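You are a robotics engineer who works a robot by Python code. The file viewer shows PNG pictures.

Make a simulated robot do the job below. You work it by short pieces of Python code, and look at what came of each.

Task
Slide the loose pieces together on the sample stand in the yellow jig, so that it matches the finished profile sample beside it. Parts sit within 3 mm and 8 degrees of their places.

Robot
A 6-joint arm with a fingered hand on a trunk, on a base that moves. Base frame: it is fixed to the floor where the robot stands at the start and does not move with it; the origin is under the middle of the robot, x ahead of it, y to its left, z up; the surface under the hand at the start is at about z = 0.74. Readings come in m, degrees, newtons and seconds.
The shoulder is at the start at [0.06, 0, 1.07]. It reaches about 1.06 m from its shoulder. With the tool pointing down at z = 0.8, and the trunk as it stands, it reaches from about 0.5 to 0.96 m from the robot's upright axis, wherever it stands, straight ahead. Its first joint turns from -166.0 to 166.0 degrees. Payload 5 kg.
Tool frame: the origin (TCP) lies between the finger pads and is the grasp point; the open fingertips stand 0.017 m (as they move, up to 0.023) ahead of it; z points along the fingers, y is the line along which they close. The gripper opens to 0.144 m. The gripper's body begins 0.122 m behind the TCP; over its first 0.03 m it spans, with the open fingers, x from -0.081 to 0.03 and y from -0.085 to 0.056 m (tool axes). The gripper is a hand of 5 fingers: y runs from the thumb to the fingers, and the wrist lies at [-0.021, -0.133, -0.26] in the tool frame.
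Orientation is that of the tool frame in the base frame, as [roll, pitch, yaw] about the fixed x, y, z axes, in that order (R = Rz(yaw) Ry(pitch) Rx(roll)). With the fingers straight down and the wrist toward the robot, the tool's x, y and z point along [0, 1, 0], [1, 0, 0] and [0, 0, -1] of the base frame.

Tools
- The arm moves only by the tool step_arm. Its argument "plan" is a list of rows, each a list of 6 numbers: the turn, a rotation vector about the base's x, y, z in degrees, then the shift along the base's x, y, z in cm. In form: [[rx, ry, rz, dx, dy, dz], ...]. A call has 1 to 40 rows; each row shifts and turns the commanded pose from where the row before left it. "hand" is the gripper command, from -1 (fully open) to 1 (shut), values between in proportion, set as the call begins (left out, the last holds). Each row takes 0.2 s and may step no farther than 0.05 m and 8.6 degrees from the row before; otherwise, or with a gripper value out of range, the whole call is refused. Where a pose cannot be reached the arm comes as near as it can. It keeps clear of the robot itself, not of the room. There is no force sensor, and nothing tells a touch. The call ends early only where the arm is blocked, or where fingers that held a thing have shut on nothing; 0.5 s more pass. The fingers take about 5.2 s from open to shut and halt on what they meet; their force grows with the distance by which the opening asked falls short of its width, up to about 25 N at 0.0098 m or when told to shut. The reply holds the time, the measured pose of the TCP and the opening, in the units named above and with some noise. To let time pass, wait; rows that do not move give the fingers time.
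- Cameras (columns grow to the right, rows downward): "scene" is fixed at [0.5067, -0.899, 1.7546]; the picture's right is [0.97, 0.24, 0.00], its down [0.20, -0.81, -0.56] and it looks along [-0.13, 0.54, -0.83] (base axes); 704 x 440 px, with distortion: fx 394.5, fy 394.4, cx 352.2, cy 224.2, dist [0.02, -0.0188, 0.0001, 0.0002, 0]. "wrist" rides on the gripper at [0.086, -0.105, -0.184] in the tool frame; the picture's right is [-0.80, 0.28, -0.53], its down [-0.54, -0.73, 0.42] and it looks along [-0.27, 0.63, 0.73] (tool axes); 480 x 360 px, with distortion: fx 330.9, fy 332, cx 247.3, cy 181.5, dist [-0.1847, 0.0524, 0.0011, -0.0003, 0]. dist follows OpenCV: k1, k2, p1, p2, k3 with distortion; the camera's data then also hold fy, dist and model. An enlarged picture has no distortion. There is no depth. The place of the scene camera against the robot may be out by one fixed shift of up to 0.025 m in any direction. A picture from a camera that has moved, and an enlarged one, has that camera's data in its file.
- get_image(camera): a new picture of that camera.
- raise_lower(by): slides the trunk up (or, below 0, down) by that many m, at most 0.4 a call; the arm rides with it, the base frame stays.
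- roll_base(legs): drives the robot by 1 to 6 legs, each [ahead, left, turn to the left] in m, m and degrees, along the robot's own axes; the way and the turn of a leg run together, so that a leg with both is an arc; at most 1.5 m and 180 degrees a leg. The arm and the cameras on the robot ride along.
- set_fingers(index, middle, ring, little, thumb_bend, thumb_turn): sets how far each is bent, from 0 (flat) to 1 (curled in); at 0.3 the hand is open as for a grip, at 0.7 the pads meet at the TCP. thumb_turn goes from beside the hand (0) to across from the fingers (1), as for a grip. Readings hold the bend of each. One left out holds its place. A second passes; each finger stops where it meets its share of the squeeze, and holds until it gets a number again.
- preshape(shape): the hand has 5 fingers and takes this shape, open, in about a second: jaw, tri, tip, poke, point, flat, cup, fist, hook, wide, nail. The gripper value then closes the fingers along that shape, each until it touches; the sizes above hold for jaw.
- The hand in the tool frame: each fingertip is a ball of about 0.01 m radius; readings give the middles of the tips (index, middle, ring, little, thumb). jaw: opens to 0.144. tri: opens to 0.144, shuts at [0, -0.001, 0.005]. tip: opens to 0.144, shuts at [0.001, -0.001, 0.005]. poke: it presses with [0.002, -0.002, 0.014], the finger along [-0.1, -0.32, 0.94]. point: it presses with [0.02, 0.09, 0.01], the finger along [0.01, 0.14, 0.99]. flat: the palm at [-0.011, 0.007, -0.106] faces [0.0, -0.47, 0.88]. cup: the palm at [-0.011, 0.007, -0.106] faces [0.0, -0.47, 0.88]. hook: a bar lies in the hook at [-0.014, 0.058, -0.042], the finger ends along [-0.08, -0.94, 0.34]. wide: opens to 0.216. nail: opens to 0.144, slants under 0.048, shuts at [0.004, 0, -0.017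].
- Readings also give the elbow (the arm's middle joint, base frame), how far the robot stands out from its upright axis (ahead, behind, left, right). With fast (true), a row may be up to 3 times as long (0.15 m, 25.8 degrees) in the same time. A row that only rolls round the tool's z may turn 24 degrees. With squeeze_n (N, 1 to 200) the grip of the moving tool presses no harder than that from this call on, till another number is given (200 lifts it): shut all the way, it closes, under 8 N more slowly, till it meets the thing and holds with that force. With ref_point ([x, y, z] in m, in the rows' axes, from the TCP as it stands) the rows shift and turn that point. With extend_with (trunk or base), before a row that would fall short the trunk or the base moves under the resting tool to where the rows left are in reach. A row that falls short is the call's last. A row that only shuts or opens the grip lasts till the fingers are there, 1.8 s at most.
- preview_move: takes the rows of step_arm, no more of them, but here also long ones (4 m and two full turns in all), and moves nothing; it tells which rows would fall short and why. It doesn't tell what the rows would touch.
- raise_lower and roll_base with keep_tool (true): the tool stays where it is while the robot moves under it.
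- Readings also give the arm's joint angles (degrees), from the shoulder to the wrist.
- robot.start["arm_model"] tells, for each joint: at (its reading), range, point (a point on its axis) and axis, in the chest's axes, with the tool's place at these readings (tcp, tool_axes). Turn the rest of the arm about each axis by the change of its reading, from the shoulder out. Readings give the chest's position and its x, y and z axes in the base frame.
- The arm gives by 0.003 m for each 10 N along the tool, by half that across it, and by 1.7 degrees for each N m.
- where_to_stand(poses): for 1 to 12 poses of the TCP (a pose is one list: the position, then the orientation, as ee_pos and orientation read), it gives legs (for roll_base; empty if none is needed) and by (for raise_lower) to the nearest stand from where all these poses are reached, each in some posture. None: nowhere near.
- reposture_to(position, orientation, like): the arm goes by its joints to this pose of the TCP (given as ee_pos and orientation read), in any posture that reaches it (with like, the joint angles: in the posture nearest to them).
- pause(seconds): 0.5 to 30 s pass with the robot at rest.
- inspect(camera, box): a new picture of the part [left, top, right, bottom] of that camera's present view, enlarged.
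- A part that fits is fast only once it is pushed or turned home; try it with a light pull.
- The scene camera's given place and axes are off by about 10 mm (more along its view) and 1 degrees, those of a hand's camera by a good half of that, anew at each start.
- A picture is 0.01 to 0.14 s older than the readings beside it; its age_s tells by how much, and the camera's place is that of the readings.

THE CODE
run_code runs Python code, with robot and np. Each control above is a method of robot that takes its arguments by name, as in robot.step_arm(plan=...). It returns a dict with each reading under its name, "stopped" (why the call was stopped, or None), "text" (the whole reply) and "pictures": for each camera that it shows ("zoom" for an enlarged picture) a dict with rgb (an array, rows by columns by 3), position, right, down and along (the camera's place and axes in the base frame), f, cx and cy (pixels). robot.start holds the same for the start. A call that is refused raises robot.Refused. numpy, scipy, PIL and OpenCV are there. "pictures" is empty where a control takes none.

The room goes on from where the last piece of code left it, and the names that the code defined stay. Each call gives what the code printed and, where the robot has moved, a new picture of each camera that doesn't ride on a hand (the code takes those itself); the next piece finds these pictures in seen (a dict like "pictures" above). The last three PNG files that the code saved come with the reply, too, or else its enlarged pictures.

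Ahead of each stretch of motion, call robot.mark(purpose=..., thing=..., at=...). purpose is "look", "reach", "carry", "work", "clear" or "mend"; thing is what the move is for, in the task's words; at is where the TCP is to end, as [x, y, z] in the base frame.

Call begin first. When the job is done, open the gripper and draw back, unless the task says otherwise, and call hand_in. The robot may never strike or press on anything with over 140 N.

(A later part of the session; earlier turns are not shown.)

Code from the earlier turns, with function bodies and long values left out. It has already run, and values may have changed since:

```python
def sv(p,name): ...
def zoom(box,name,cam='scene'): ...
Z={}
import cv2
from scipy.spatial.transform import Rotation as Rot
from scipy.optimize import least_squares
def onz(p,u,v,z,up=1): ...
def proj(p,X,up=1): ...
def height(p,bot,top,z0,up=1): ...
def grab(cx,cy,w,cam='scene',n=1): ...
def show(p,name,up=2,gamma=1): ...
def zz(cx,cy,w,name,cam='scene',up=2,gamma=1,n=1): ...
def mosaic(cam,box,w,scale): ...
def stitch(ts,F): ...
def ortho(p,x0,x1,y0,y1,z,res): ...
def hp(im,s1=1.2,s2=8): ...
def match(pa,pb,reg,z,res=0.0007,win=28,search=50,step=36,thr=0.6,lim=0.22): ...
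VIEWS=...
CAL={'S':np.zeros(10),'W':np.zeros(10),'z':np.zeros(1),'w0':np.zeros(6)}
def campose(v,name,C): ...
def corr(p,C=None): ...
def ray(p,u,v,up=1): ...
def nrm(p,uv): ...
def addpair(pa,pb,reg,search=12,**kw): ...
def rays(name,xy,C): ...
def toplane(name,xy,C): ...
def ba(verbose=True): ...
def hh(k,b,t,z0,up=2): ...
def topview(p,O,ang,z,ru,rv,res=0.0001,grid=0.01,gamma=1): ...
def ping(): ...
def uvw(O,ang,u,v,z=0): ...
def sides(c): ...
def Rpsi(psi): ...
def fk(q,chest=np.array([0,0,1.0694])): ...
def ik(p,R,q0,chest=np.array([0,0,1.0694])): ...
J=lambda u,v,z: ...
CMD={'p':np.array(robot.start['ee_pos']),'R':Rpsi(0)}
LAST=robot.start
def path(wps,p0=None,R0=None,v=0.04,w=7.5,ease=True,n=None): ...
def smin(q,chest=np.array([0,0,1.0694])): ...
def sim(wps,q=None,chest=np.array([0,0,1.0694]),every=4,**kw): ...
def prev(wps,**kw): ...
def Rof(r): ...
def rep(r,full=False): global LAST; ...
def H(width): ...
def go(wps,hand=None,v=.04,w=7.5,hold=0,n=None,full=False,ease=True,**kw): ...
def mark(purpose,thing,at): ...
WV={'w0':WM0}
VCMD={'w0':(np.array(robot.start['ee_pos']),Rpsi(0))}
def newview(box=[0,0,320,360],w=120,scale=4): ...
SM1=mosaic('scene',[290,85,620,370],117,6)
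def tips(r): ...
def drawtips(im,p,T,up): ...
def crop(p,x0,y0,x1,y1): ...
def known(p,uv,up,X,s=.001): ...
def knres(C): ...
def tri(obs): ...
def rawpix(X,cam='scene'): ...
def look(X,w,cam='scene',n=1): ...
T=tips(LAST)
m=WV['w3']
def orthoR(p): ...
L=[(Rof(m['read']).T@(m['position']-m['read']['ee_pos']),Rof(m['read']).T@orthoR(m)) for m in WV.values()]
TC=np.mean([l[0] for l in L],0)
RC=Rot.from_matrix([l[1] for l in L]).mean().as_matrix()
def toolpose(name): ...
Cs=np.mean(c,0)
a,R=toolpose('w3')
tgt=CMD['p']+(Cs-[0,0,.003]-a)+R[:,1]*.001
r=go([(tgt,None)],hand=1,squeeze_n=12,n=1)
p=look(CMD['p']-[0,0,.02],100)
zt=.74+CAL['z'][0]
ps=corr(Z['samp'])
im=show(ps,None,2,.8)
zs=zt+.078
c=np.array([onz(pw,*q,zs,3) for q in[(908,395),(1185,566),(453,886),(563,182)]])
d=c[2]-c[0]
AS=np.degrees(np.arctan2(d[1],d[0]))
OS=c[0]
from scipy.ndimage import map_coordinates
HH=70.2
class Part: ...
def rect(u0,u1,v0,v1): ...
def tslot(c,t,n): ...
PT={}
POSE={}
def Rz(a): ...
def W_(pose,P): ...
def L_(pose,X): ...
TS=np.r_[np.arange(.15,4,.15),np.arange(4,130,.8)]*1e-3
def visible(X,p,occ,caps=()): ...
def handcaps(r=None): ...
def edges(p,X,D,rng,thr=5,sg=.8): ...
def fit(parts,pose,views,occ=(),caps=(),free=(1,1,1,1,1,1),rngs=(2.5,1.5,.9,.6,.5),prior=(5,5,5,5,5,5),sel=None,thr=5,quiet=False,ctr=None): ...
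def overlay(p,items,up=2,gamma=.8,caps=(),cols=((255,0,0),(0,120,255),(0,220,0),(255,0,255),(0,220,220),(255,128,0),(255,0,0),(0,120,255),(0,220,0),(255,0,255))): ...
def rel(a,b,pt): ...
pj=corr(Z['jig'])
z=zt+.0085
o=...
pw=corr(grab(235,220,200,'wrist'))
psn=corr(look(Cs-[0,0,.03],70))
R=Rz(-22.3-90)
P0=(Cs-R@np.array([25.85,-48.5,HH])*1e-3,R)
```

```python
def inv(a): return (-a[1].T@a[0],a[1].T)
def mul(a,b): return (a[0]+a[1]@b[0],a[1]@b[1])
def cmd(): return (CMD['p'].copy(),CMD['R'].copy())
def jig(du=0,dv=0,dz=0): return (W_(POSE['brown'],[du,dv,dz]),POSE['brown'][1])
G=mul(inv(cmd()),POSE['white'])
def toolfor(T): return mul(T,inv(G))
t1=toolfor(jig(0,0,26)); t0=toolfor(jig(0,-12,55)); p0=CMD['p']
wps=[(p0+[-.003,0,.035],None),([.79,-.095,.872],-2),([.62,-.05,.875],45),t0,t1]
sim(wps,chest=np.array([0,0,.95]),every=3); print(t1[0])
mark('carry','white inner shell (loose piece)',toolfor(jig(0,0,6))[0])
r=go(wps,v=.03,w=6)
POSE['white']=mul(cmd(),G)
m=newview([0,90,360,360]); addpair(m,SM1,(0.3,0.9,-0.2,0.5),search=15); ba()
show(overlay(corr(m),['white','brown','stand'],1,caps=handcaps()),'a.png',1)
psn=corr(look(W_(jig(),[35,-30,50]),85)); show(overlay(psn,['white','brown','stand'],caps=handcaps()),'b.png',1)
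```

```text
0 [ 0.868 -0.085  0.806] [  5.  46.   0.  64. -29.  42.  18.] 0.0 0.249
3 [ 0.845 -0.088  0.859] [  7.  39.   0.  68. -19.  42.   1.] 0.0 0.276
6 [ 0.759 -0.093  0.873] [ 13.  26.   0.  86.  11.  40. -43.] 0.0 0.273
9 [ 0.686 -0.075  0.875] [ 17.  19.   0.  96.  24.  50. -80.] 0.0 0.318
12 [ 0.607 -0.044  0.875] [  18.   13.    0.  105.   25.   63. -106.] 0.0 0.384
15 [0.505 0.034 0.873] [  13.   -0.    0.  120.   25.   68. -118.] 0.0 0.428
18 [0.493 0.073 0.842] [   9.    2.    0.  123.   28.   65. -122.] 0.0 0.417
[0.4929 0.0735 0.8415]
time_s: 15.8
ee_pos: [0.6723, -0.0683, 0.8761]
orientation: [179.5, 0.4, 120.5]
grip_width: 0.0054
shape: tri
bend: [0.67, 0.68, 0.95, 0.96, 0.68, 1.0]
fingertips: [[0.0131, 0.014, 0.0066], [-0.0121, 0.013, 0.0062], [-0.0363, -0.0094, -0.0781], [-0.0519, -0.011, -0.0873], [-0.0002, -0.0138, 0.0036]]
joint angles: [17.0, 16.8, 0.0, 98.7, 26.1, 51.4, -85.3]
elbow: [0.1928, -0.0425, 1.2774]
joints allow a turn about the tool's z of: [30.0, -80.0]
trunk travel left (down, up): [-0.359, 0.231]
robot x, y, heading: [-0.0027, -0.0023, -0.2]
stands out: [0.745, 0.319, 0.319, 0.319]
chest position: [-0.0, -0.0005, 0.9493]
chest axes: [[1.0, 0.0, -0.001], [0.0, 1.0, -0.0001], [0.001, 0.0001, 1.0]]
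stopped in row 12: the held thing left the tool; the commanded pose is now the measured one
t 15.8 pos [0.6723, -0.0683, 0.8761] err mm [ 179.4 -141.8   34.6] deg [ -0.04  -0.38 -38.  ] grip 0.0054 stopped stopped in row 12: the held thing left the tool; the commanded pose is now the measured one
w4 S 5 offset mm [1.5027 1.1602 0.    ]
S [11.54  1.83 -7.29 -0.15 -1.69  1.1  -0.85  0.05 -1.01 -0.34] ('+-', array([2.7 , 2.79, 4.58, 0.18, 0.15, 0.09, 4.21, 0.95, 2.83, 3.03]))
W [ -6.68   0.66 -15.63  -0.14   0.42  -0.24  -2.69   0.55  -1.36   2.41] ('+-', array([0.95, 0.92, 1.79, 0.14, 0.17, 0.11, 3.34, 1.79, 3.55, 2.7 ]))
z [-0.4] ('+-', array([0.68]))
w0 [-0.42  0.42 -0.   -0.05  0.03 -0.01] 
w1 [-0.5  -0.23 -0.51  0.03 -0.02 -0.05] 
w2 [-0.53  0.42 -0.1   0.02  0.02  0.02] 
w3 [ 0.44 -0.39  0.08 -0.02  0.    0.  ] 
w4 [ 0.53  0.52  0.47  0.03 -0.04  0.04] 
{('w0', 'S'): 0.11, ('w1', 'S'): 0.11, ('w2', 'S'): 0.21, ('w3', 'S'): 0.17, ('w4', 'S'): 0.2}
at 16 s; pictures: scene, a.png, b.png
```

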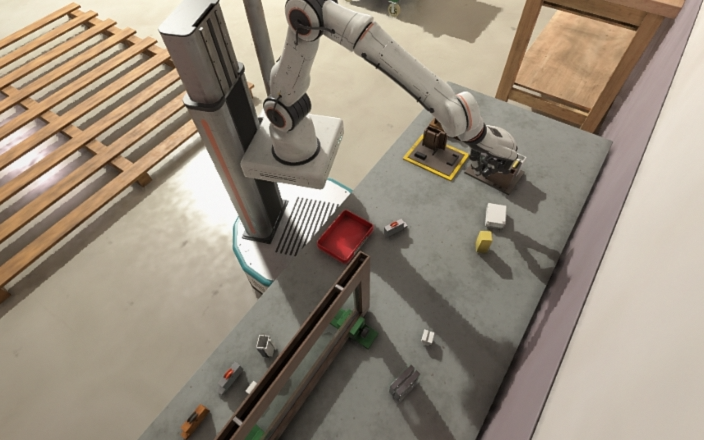

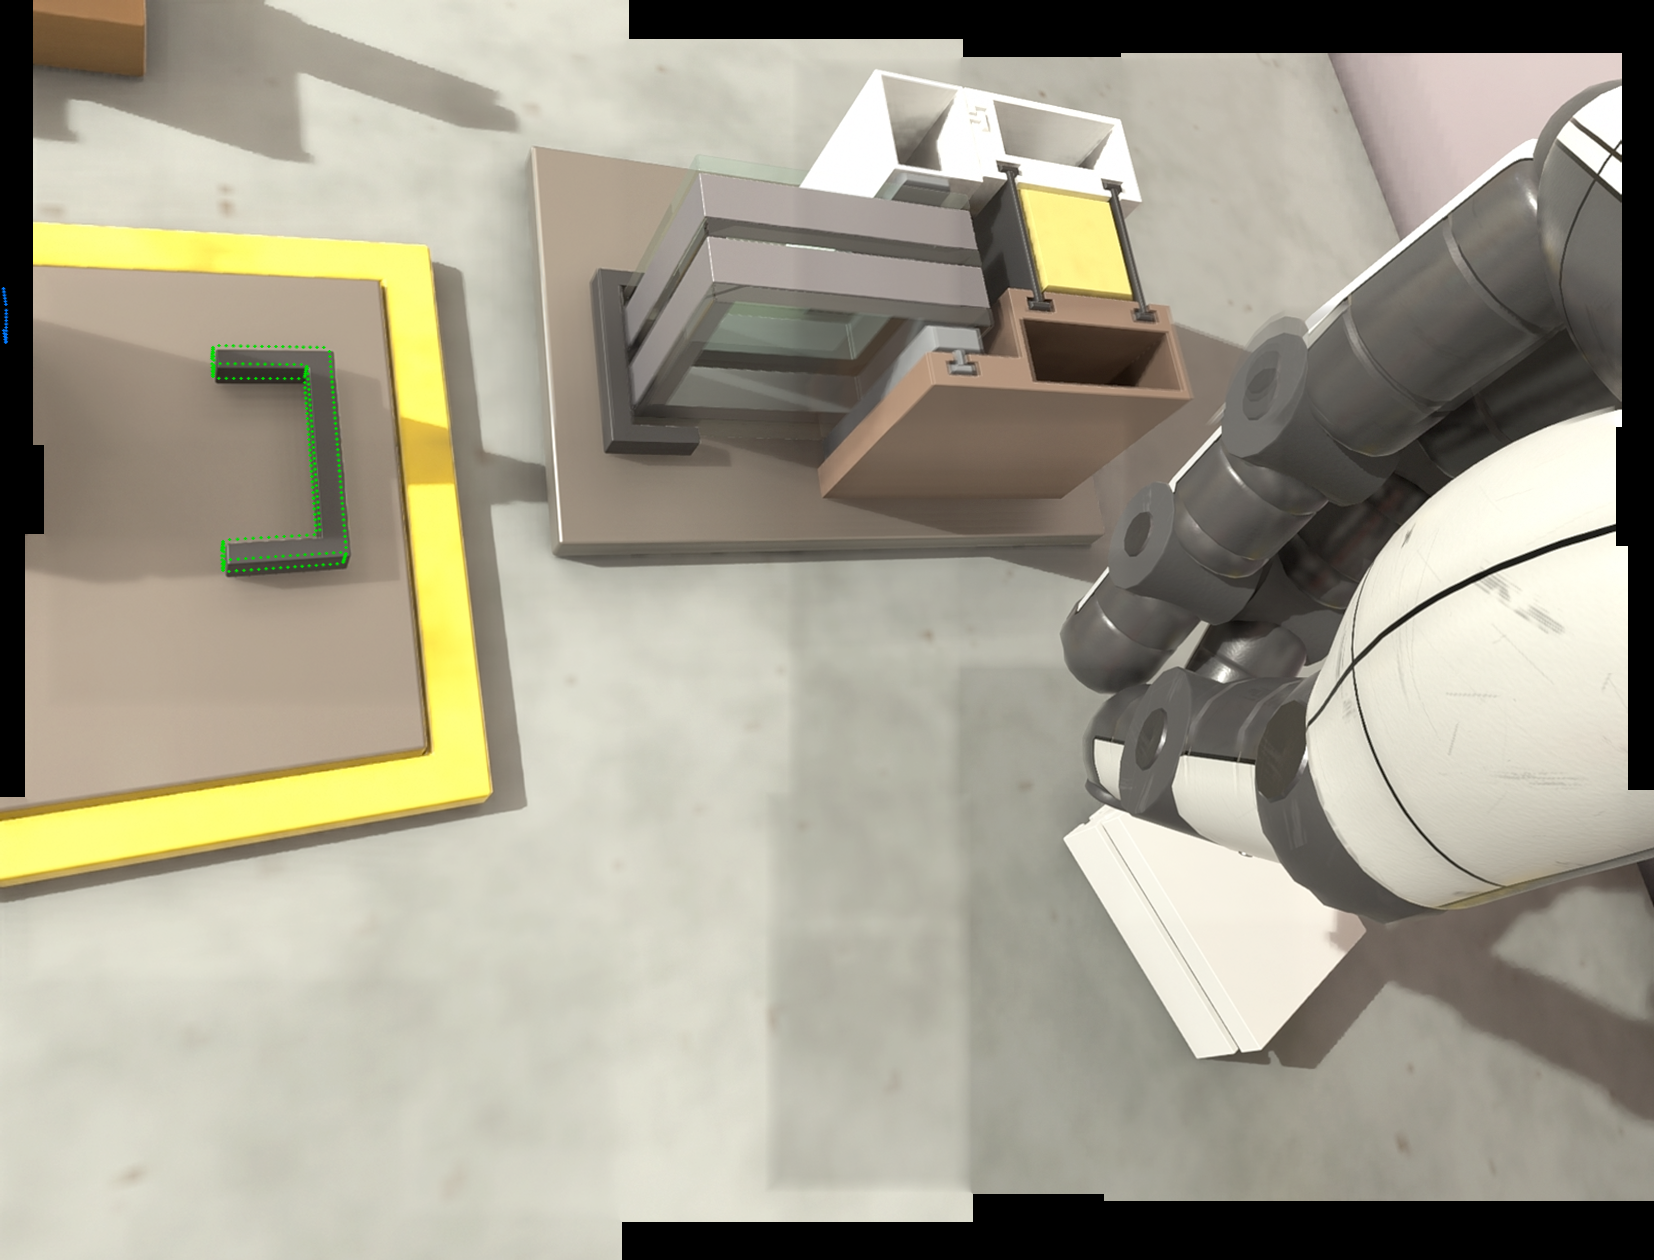

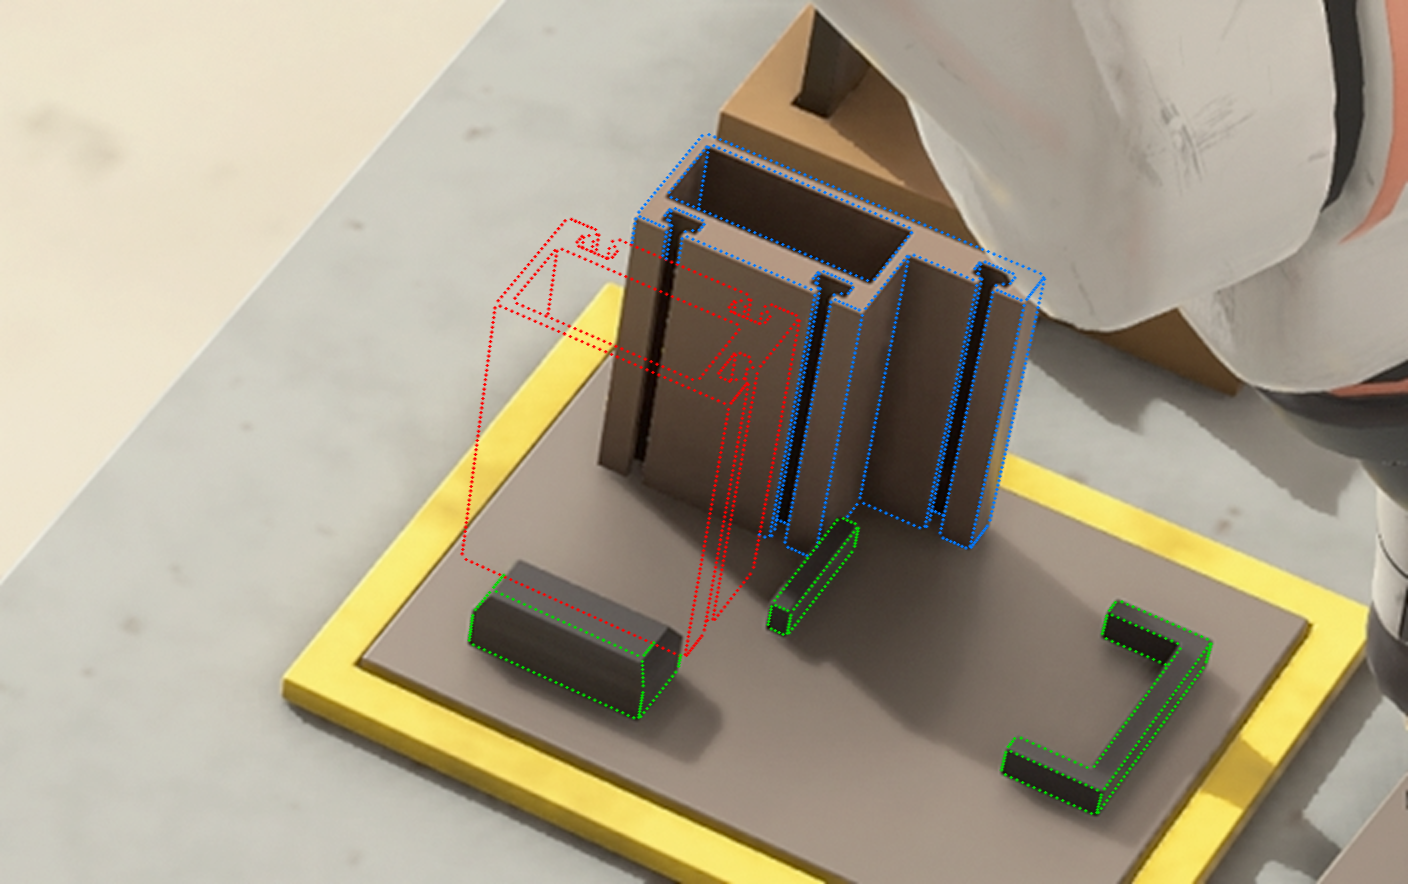

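```python
def resync(): CMD['p']=np.array(LAST['ee_pos']); CMD['R']=Rof(LAST)
resync(); VCMD['w4']=cmd()
Z['lie']=zz(493,225,80,'a.png',n=2)
p=grab(490,180,117); show(p,'b.png')
```

```text
at 16 s; pictures: a.png, b.png
```

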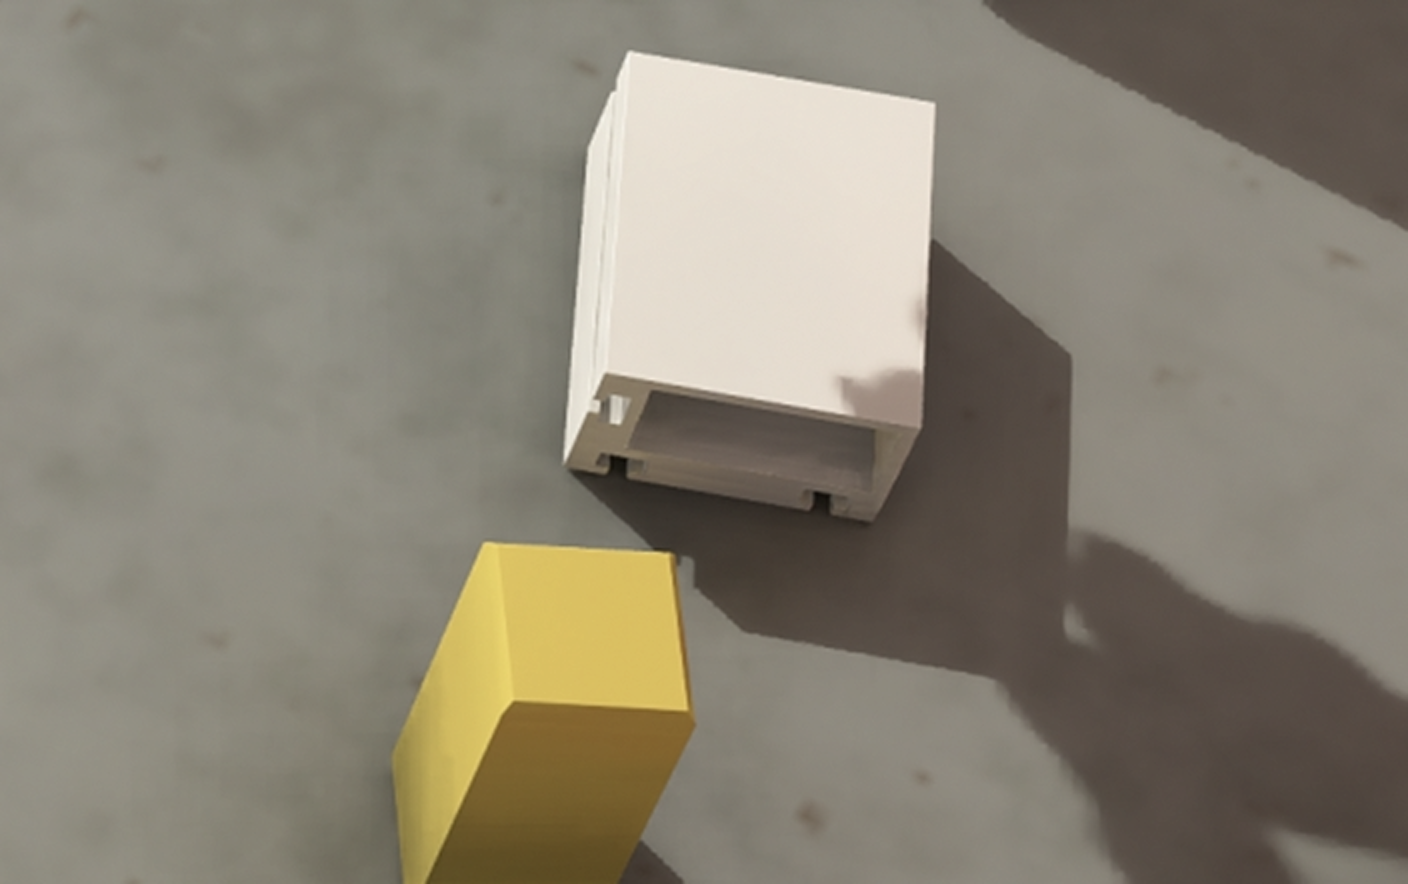

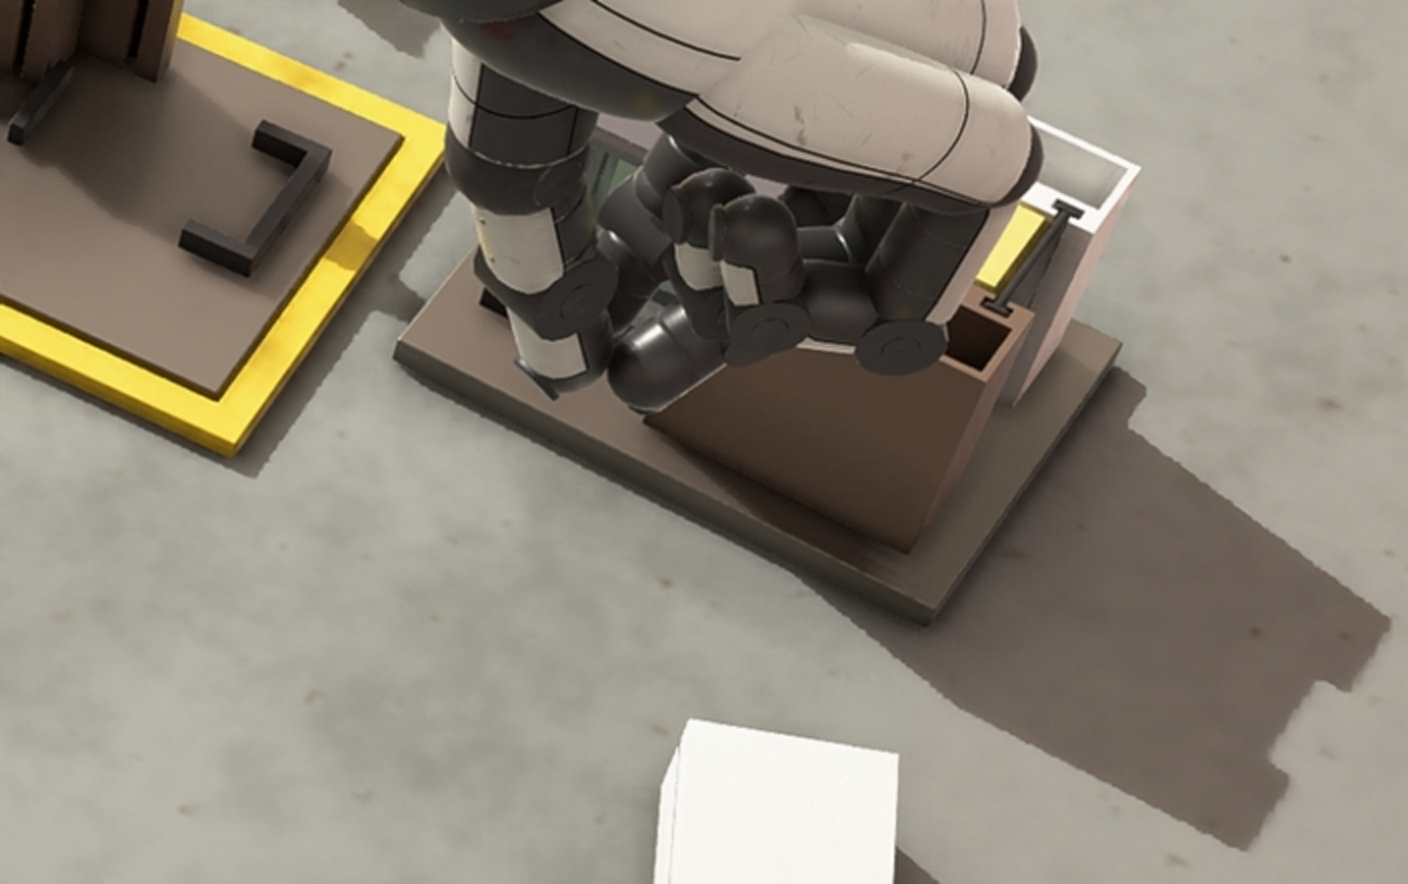

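```python
ping(); zt=.74+CAL['z'][0]
PT['foam']=Part().cbox(10.85,40.85,-33.45,-.65,0,HH,1.5,3)
pl=corr(Z['lie']); c=np.array([onz(pl,*q,zt+.0288,2) for q in[(630,51),(935,102),(921,429),(606,373)]]); sides(c); print(c.mean(0))
R=Rz(3)@np.array([[-1,0,0],[0,0,-1],[0,-1,0]]).T
POSE['white']=fit('white',(c.mean(0)-R@np.array([25.85,-62.9,HH/2])*1e-3,R),[pl],free=(1,0,1,0,1,0))
c=np.array([onz(corr(Z['foam']),*q,zt+.07,2) for q in[(635,183),(881,197),(907,423),(659,408)]]); sides(c)
R=Rz(8.4); POSE['foam']=fit('foam',(c.mean(0)-R@np.array([25.85,-17.05,70])*1e-3,R),[pl],free=(1,1,0,0,0,1))
print(POSE['white'],W_(POSE['foam'],[25.85,-17.05,70]))
show(overlay(pl,['white','foam']),'a.png',1)
def handmodel(width,shape='tri'):
    out=[]
    def chain(pts,rad):
        for a,b in zip(pts,pts[1:]):
            for t in np.linspace(0,1,6): out.append((*(np.array(a)*(1-t)+np.array(b)*t),rad))
    y=width/2+.0105
    for x in((.012,-.012) if shape=='tri' else (0,)): chain([[x,y,.0058],[x,y+.024,-.008],[x,y*.6+.06,-.048],[x,.045,-.12]],.0115)
    for x,dz in((-.036,.008),(-.053,0))+(((-.014,.012),) if shape=='tip' else ()): chain([[x,-.011,-.091+dz],[x-.003,-.003,-.064+dz],[x-.007,.03,-.06+dz],[x-.012,.035,-.12]],.012)
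    chain([[0,-y,.004],[0,-y-.013,-.029]],.013); chain([[0,-y-.013,-.029],[0,-y*.4-.037,-.075]],.015); chain([[0,-.045,-.09],[0,-.04,-.14]],.025)
    chain([[-.055,-.05,-.17],[-.055,.025,-.13],[0,.025,-.13],[0,-.05,-.17]],.028); chain([[-.02,-.07,-.19],[-.02,-.133,-.26]],.045)
    chain([[.096,-.112,-.196],[.096,-.112,-.196]],.028)
    return np.array(out)
def clear(T,hm,names):
    C=hm[:,:3]@T[1].T+T[0]; o={'table':round(float((C[:,2]-hm[:,3]).min()-zt)*1e3,1)}
    for k in names:
        E=np.array(PT[k.rstrip('12')].E).reshape(-1,3); lo,hi=E.min(0),E.max(0); Q=L_(POSE[k],C)
        o[k]=round(float((np.linalg.norm(np.maximum(np.maximum(lo-Q,Q-hi),0),axis=1)-hm[:,3]*1e3).min()),1)
    return o
CH=np.array([0,0,.9495])
def gr(t,zc=42):
    t=np.radians(t); z=np.array([0,np.cos(t),-np.sin(t)]); y=np.array([-1.,0,0]); return (np.array([25.85,-49,zc])*1e-3-z*.005,np.c_[np.cross(y,z),y,z])
for t in(0,15,25,35,45):
    Tp=mul(POSE['white'],gr(t)); Tq=mul(jig(),gr(t))
    print(t,clear(Tp,handmodel(.07),['foam']),clear(Tq,handmodel(.06),['brown','foam']))
    q,e=ik(*Tp,LAST['joint angles'],CH); print('  pick',q.round(0),round(e,3),round(smin(q),2))
    S=set()
    for k in range(14):
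        q,e=ik(*Tq,[0,30,0,90,*np.random.uniform(-160,160,3)],CH)
        if e<1e-3: S.add(tuple(q.round(0).tolist()))
    print('  place',S)
```

```text
51.6 -0.0   70.0 -90.1   51.7 179.7   69.8 89.8
[ 0.7463 -0.1324  0.7684]
fit [ 0.14 -0.48  3.19] sd [0.03 0.04 0.06] n [572] med 0.087
   27.0 8.6   29.7 -81.8   26.8 -171.5   29.6 98.6
fit [-0.14 -0.06 -0.01] sd [0.05 0.07 0.15] n [237] med 0.069
(array([ 0.7721, -0.0971,  0.7055]), array([[-1.    ,  0.    , -0.0033],
       [ 0.0033,  0.    , -1.    ],
       [ 0.    , -1.    ,  0.    ]])) [ 0.7125 -0.2475  0.8096]
0 {'table': 2.6, 'foam': 28.9} {'table': -73.5, 'brown': 37.0, 'foam': 130.2}
  pick [ 16.  32.   0.  94.  23.  24. -46.] 0.0 0.17
  place {(26.0, 48.0, 0.0, 105.0, -76.0, -138.0, -16.0), (26.0, 48.0, 0.0, 105.0, -1.0, 138.0, 58.0)}
15 {'table': -0.5, 'foam': 11.4} {'table': -18.2, 'brown': 35.9, 'foam': 139.6}
  pick [ 22.  36.   0.  89.  40.  39. -65.] 0.0 0.24
  place {(24.0, 39.0, 0.0, 108.0, -88.0, -125.0, -12.0), (24.0, 39.0, 0.0, 108.0, 4.0, 125.0, 80.0)}
25 {'table': -2.4, 'foam': 0.7} {'table': 20.5, 'brown': 34.1, 'foam': 156.3}
  pick [ 26.  41.   0.  85.  45.  49. -71.] 0.0 0.28
  place {(22.0, 34.0, 0.0, 109.0, -94.0, -119.0, -6.0), (22.0, 34.0, 0.0, 109.0, 5.0, 119.0, 93.0)}
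35 {'table': -4.1, 'foam': -3.4} {'table': 28.7, 'brown': 32.5, 'foam': 161.1}
  pick [ 29.  45.   0.  81.  47.  59. -74.] 0.0 0.3
  place {(19.0, 29.0, 0.0, 109.0, 5.0, 113.0, 106.0), (19.0, 29.0, 0.0, 109.0, -100.0, -113.0, 1.0)}
45 {'table': -5.7, 'foam': -4.5} {'table': 30.0, 'brown': 31.1, 'foam': 167.9}
  pick [ 32.  51.   0.  76.  49.  69. -76.] 0.0 0.31
  place {(16.0, 26.0, 0.0, 108.0, -106.0, -110.0, 9.0), (16.0, 26.0, 0.0, 108.0, 3.0, 110.0, 118.0)}
at 16 s; pictures: a.png
```

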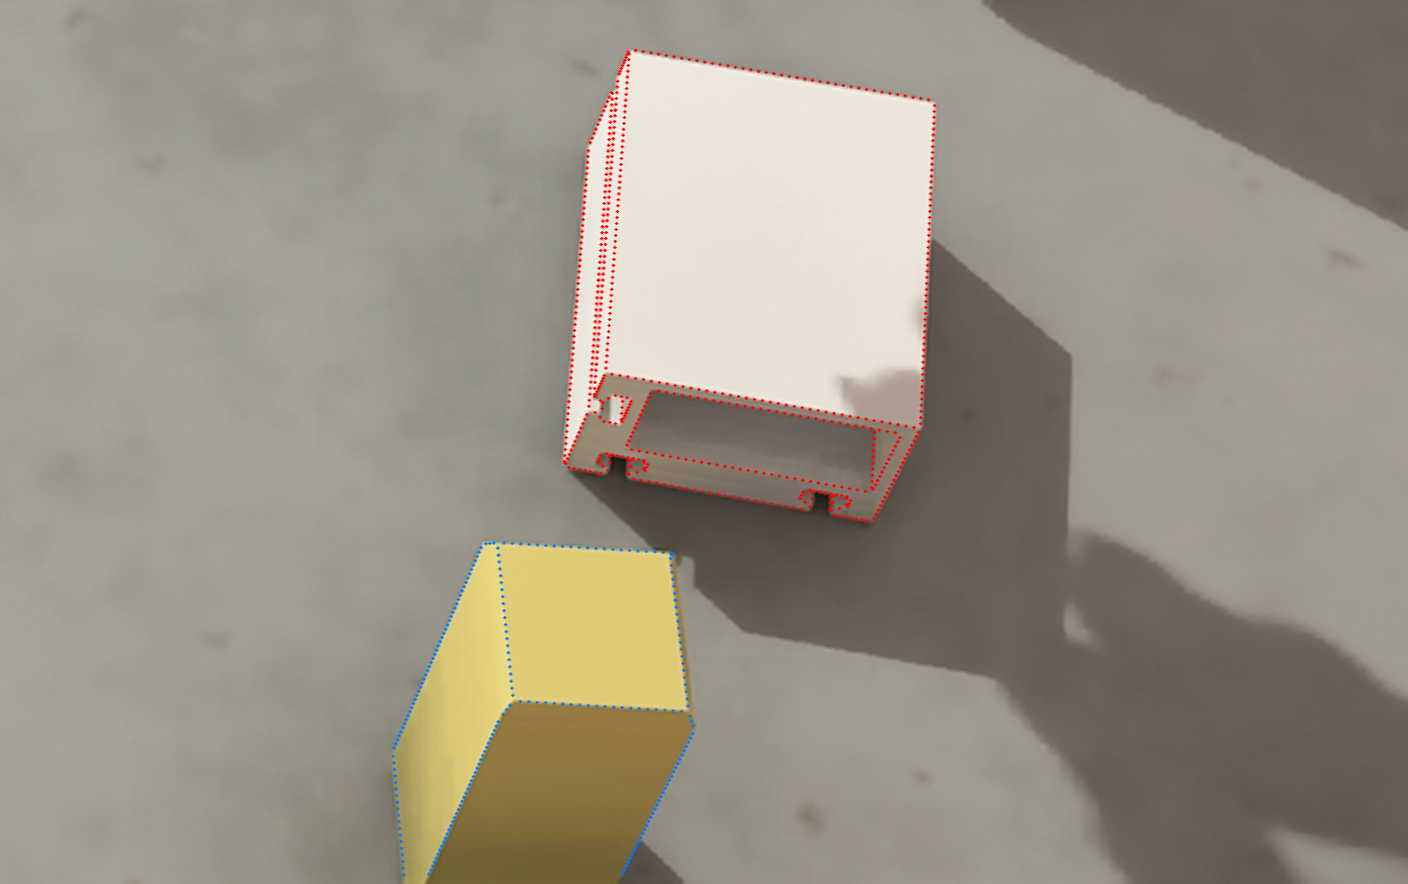

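```python
PT['sample']=Part().cbox(0,128,-63,29,-8,HH); POSE['sample']=(np.array([*OS[:2],zt+.0085]),Rz(AS))
PT['rackbox']=Part().cbox(-20,105,75,150,-8,72); POSE['rackbox']=POSE['brown']
PT['roller']=Part().cbox(-40,40,-12,12,0,55); POSE['roller']=(np.array([.465,-.225,zt]),Rz(42))
PT['sash']=Part().cbox(-36,0,-650,0,0,300); POSE['sash']=(np.array([*height(corr(Z['sash']),(889,556),(890,80),zt+.02,2)[1][:2],zt]),Rz(-20.9)); print(POSE['sash'][0],height(corr(Z['sash']),(889,556),(890,80),zt+.02,2))
def check(wps,hm,names,q=None,p0=None,R0=None,every=3,**kw):
    rows,p,r=path(wps,p0,R0,**kw); q=LAST['joint angles'] if q is None else q
    for i in range(len(p)):
        q1,e=ik(p[i],r[i].as_matrix(),q,CH); dq=np.abs(q1-q).max(); q=q1
        if i%every==0 or i==len(p)-1 or e>1e-3: print(i,p[i].round(3),q.round(0),'dq',round(dq),round(e,3),round(smin(q),2),clear((p[i],r[i].as_matrix()),hm,names))
    return q
g=gr(20,38); Tp=mul(POSE['white'],g); Tq=mul(jig(0,0,25),g)
print(np.degrees(Rot.from_matrix(Tq[1]@Tp[1].T).as_rotvec()))
def Rt(psi,t,a=0): return Rpsi(psi)@Rot.from_euler('y',-t,degrees=True).as_matrix()@Rot.from_euler('x',a,degrees=True).as_matrix()
print(np.abs(Rt(0,-20)-Tp[1]).max(),np.abs(Rt(159.1,70)-Tq[1]).max())
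q,_=ik(*Tp,LAST['joint angles'],CH)
wps=[(Tp[0]+[0,0,.015],Rt(0,-15)),([.72,-.11,.80],Rt(30,25)),([.66,-.09,.82],Rt(80,50)),([.58,-.04,.82],Rt(130,68)),mul(jig(0,-20,30),g),Tq]
check(wps,handmodel(.05),['foam','sample','brown','roller'],q,*Tp,every=2)
```

```text
[ 0.4348 -0.5088  0.7396] (array([ 0.4353, -0.5087,  0.7596]), array([ 0.4348, -0.5088,  1.0373]))
[ -21.5475 -115.9362  116.0068]
0.0033040601417994244 0.0005218884517506628
0 [ 0.746 -0.137  0.759] [ 24.  38.   0.  88.  43.  43. -68.] dq 0 0.0 0.26 {'table': -1.5, 'foam': 8.2, 'sample': 97.6, 'brown': 248.1, 'roller': 175.0}
2 [ 0.746 -0.136  0.778] [ 22.  34.   0.  89.  37.  38. -65.] dq 3 0.0 0.24 {'table': 19.0, 'foam': 24.5, 'sample': 96.2, 'brown': 235.5, 'roller': 189.2}
4 [ 0.741 -0.13   0.789] [ 18.  30.   0.  94.  35.  31. -72.] dq 4 0.0 0.21 {'table': 30.6, 'foam': 52.8, 'sample': 82.1, 'brown': 202.2, 'roller': 186.9}
6 [ 0.731 -0.119  0.795] [ 15.  25.   0. 101.  35.  23. -80.] dq 5 0.0 0.15 {'table': 36.7, 'foam': 81.6, 'sample': 50.7, 'brown': 166.1, 'roller': 181.8}
8 [ 0.72 -0.11  0.8 ] [ 11.  21.   0. 108.  42.  14. -95.] dq 9 0.0 0.09 {'table': 38.9, 'foam': 90.9, 'sample': 22.4, 'brown': 141.1, 'roller': 175.8}
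10 [ 0.706 -0.104  0.808] [  15.   17.    0.  114.   79.   22. -151.] dq 23 0.0 0.13 {'table': 46.6, 'foam': 90.8, 'sample': 23.4, 'brown': 165.0, 'roller': 155.5}
12 [ 0.689 -0.099  0.815] [  18.   15.    0.  118.   78.   34. -172.] dq 6 0.033 0.2 {'table': 53.1, 'foam': 92.0, 'sample': 29.6, 'brown': 155.2, 'roller': 115.8}
13 [ 0.68  -0.097  0.817] [  20.   15.    0.  117.   69.   39. -172.] dq 9 0.098 0.23 {'table': 55.3, 'foam': 93.9, 'sample': 33.7, 'brown': 142.2, 'roller': 98.4}
14 [ 0.67  -0.094  0.819] [  20.   15.    0.  116.   61.   43. -172.] dq 8 0.172 0.26 {'table': 56.3, 'foam': 97.1, 'sample': 37.9, 'brown': 129.5, 'roller': 83.4}
15 [ 0.661 -0.09   0.82 ] [  20.   14.    0.  115.   54.   46. -172.] dq 7 0.251 0.28 {'table': 56.0, 'foam': 101.6, 'sample': 43.1, 'brown': 116.8, 'roller': 68.6}
16 [ 0.651 -0.086  0.82 ] [  21.   14.    0.  114.   48.   51. -172.] dq 6 0.342 0.31 {'table': 56.4, 'foam': 107.3, 'sample': 51.9, 'brown': 105.9, 'roller': 49.5}
17 [ 0.641 -0.081  0.82 ] [  21.   14.    0.  113.   42.   55. -172.] dq 5 0.439 0.33 {'table': 56.8, 'foam': 113.8, 'sample': 55.0, 'brown': 98.7, 'roller': 31.3}
18 [ 0.631 -0.075  0.82 ] [  20.   14.    0.  112.   37.   58. -172.] dq 5 0.54 0.35 {'table': 56.9, 'foam': 118.9, 'sample': 59.8, 'brown': 95.6, 'roller': 16.9}
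19 [ 0.62  -0.068  0.82 ] [  19.   13.    0.  112.   33.   60. -172.] dq 4 0.642 0.37 {'table': 56.8, 'foam': 126.0, 'sample': 68.2, 'brown': 96.3, 'roller': 6.6}
20 [ 0.608 -0.059  0.82 ] [  18.   12.    0.  113.   29.   61. -172.] dq 4 0.745 0.38 {'table': 52.0, 'foam': 135.3, 'sample': 74.0, 'brown': 96.8, 'roller': -1.3}
21 [ 0.594 -0.049  0.82 ] [  16.   10.    0.  114.   26.   61. -172.] dq 3 0.848 0.38 {'table': 43.3, 'foam': 147.4, 'sample': 83.1, 'brown': 90.8, 'roller': 0.3}
22 [ 0.577 -0.038  0.82 ] [  14.    8.    0.  116.   23.   61. -172.] dq 3 0.946 0.39 {'table': 36.5, 'foam': 162.3, 'sample': 97.0, 'brown': 86.6, 'roller': 6.3}
23 [ 0.549 -0.021  0.82 ] [  11.    5.    0.  120.   19.   62. -172.] dq 4 1.024 0.4 {'table': 34.2, 'foam': 178.6, 'sample': 101.6, 'brown': 83.1, 'roller': 2.7}
24 [0.514 0.002 0.819] [   8.   -0.    0.  125.   16.   62. -172.] dq 5 1.093 0.39 {'table': 31.6, 'foam': 179.6, 'sample': 113.2, 'brown': 77.7, 'roller': -12.5}
25 [0.487 0.031 0.819] [   3.   -4.    0.  129.   13.   62. -172.] dq 5 1.147 0.38 {'table': 28.9, 'foam': 173.8, 'sample': 128.0, 'brown': 65.5, 'roller': -26.1}
26 [0.483 0.054 0.817] [  -1.   -4.    0.  129.   12.   62. -172.] dq 4 1.168 0.38 {'table': 26.2, 'foam': 162.6, 'sample': 130.0, 'brown': 49.1, 'roller': -10.4}
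27 [0.489 0.068 0.813] [  -2.   -3.    0.  128.   13.   61. -172.] dq 2 1.15 0.38 {'table': 22.1, 'foam': 157.7, 'sample': 121.7, 'brown': 33.8, 'roller': 3.4}
at 16 s; pictures: none, as the robot has not moved
```

```python
_go=go
def go(*a,**k):
    r=_go(*a,**k)
    if r['stopped']:
        if 'measured one' in r['text']: resync()
        raise RuntimeError(r['stopped'])
    return r
g=gr(20,38); Tp=mul(POSE['white'],g); Tp=(Tp[0]+[0.001,0,.003],Tp[1])
mark('mend','white inner shell (fallen loose piece)',Tp[0])
r=go([(Tp[0]+[-.003,0,.06],Tp[1]),(Tp[0]+[0,0,.03],None)],hand=H(.070),v=.015,w=4.5)
def snap(X,ws=80,ww=200,items=(),wc=None,gamma=.8):
    global pw,psn
    pw=corr(look(X,ww,'wrist') if wc is None else grab(*wc,ww,'wrist')); psn=corr(look(X,ws))
    for p,n in((pw,'a.png'),(psn,'b.png')):
        im=overlay(p,items,2,gamma,caps=handcaps()); drawtips(im,p,tips(LAST)[[0,1,4]],2); show(im,n,1)
snap(CMD['p']-[0,0,.02],100,240,['white','foam']); print(r['fingertips'],r['bend'])
```

```text
t 19.1 pos [0.7476, -0.1389, 0.7929] err mm [ 0.5 -2.1  0.7] deg [-0.1   0.19  0.16] grip 0.0683 stopped None
[[0.0128, 0.0449, 0.0048], [-0.0118, 0.0451, 0.0061], [-0.0352, -0.0097, -0.0784], [-0.0512, -0.0116, -0.0881], [-0.0003, -0.0477, 0.0034]] [0.51, 0.5, 0.95, 0.96, 0.51, 1.0]
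at 19 s; pictures: scene, a.png, b.png
```

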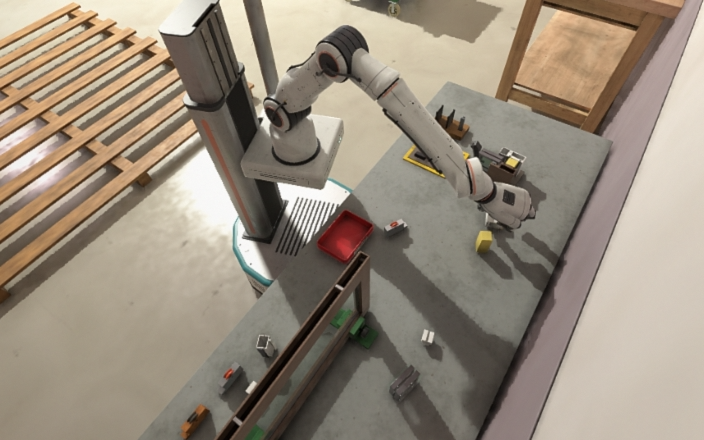

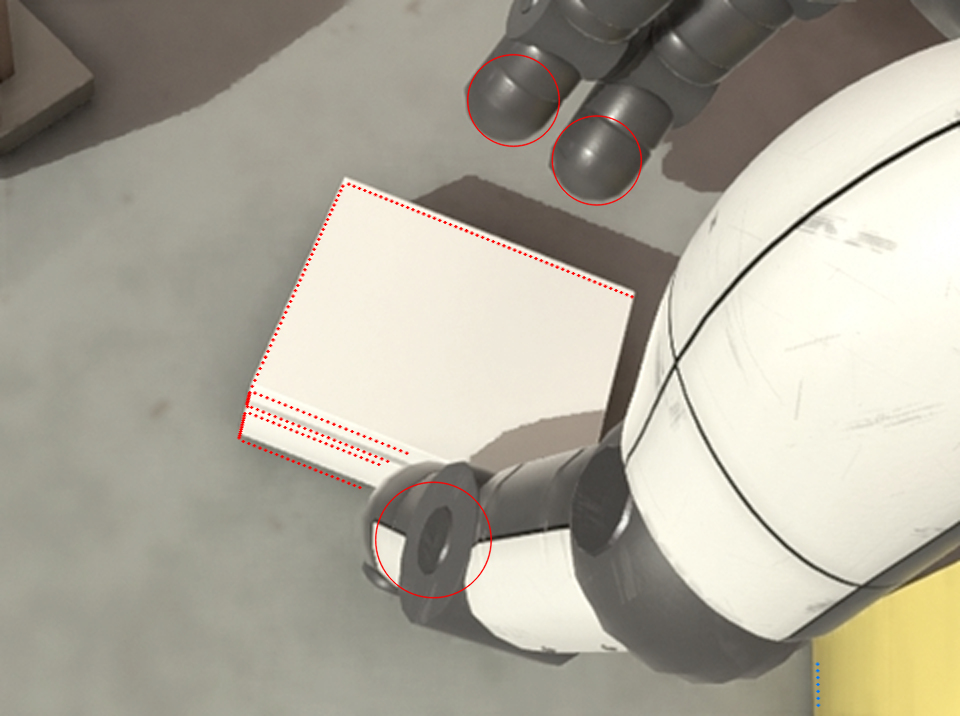

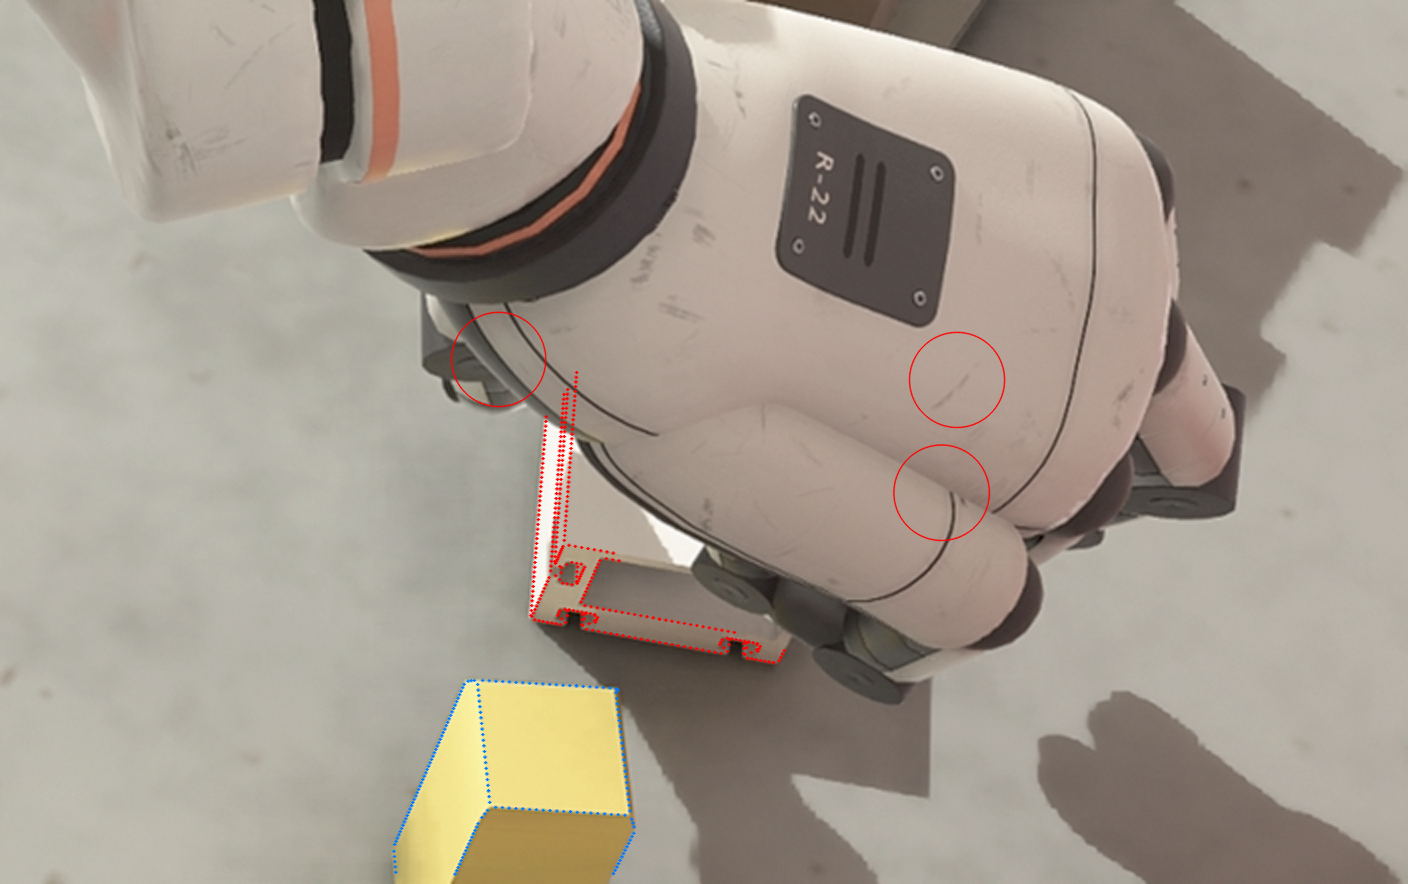

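```python
def rel_go(d,**k): return go([(CMD['p']+np.array(d)*1e-3,None)],**k)
def grip(hand,**k):
    r=go([(CMD['p'],None)],hand=hand,n=1,**k); print(r['fingertips'],r['bend']); return r
rel_go([0,1,-31],hand=H(.062),v=.008)
grip(1,squeeze_n=12)
F=[grab(235,225,180,'wrist')]
r=rel_go([0,0,6],v=.003); print(r['fingertips'],r['bend'])
F.append(grab(235,225,180,'wrist'))
show(np.hstack([f['rgb'] for f in F]),'a.png',2)
show(look(CMD['p']-[0,0.03,.0],80),'b.png')
```

```text
t 20.5 pos [0.7461, -0.136, 0.762] err mm [-1.  -0.2  0.8] deg [-0.2   0.09  0.12] grip 0.0628 stopped None
t 22.0 pos [0.7458, -0.1359, 0.7615] err mm [-1.3 -0.1  0.3] deg [-0.2   0.    0.09] grip 0.0492 stopped None
[[0.0119, 0.0343, 0.0052], [-0.0124, 0.0335, 0.0049], [-0.0351, -0.01, -0.0858], [-0.0519, -0.0099, -0.0943], [0.0004, -0.0341, 0.0043]] [0.57, 0.57, 0.98, 1.0, 0.56, 1.0]
t 22.8 pos [0.7466, -0.1363, 0.7669] err mm [-0.5 -0.5 -0.3] deg [-0.2   0.09  0.12] grip 0.0483 stopped None
[[0.0121, 0.0334, 0.0062], [-0.0124, 0.0335, 0.0049], [-0.0351, -0.007, -0.0932], [-0.0527, -0.0074, -0.1006], [0.0004, -0.0341, 0.0043]] [0.57, 0.57, 1.0, 1.0, 0.56, 1.0]
at 23 s; pictures: scene, a.png, b.png
```

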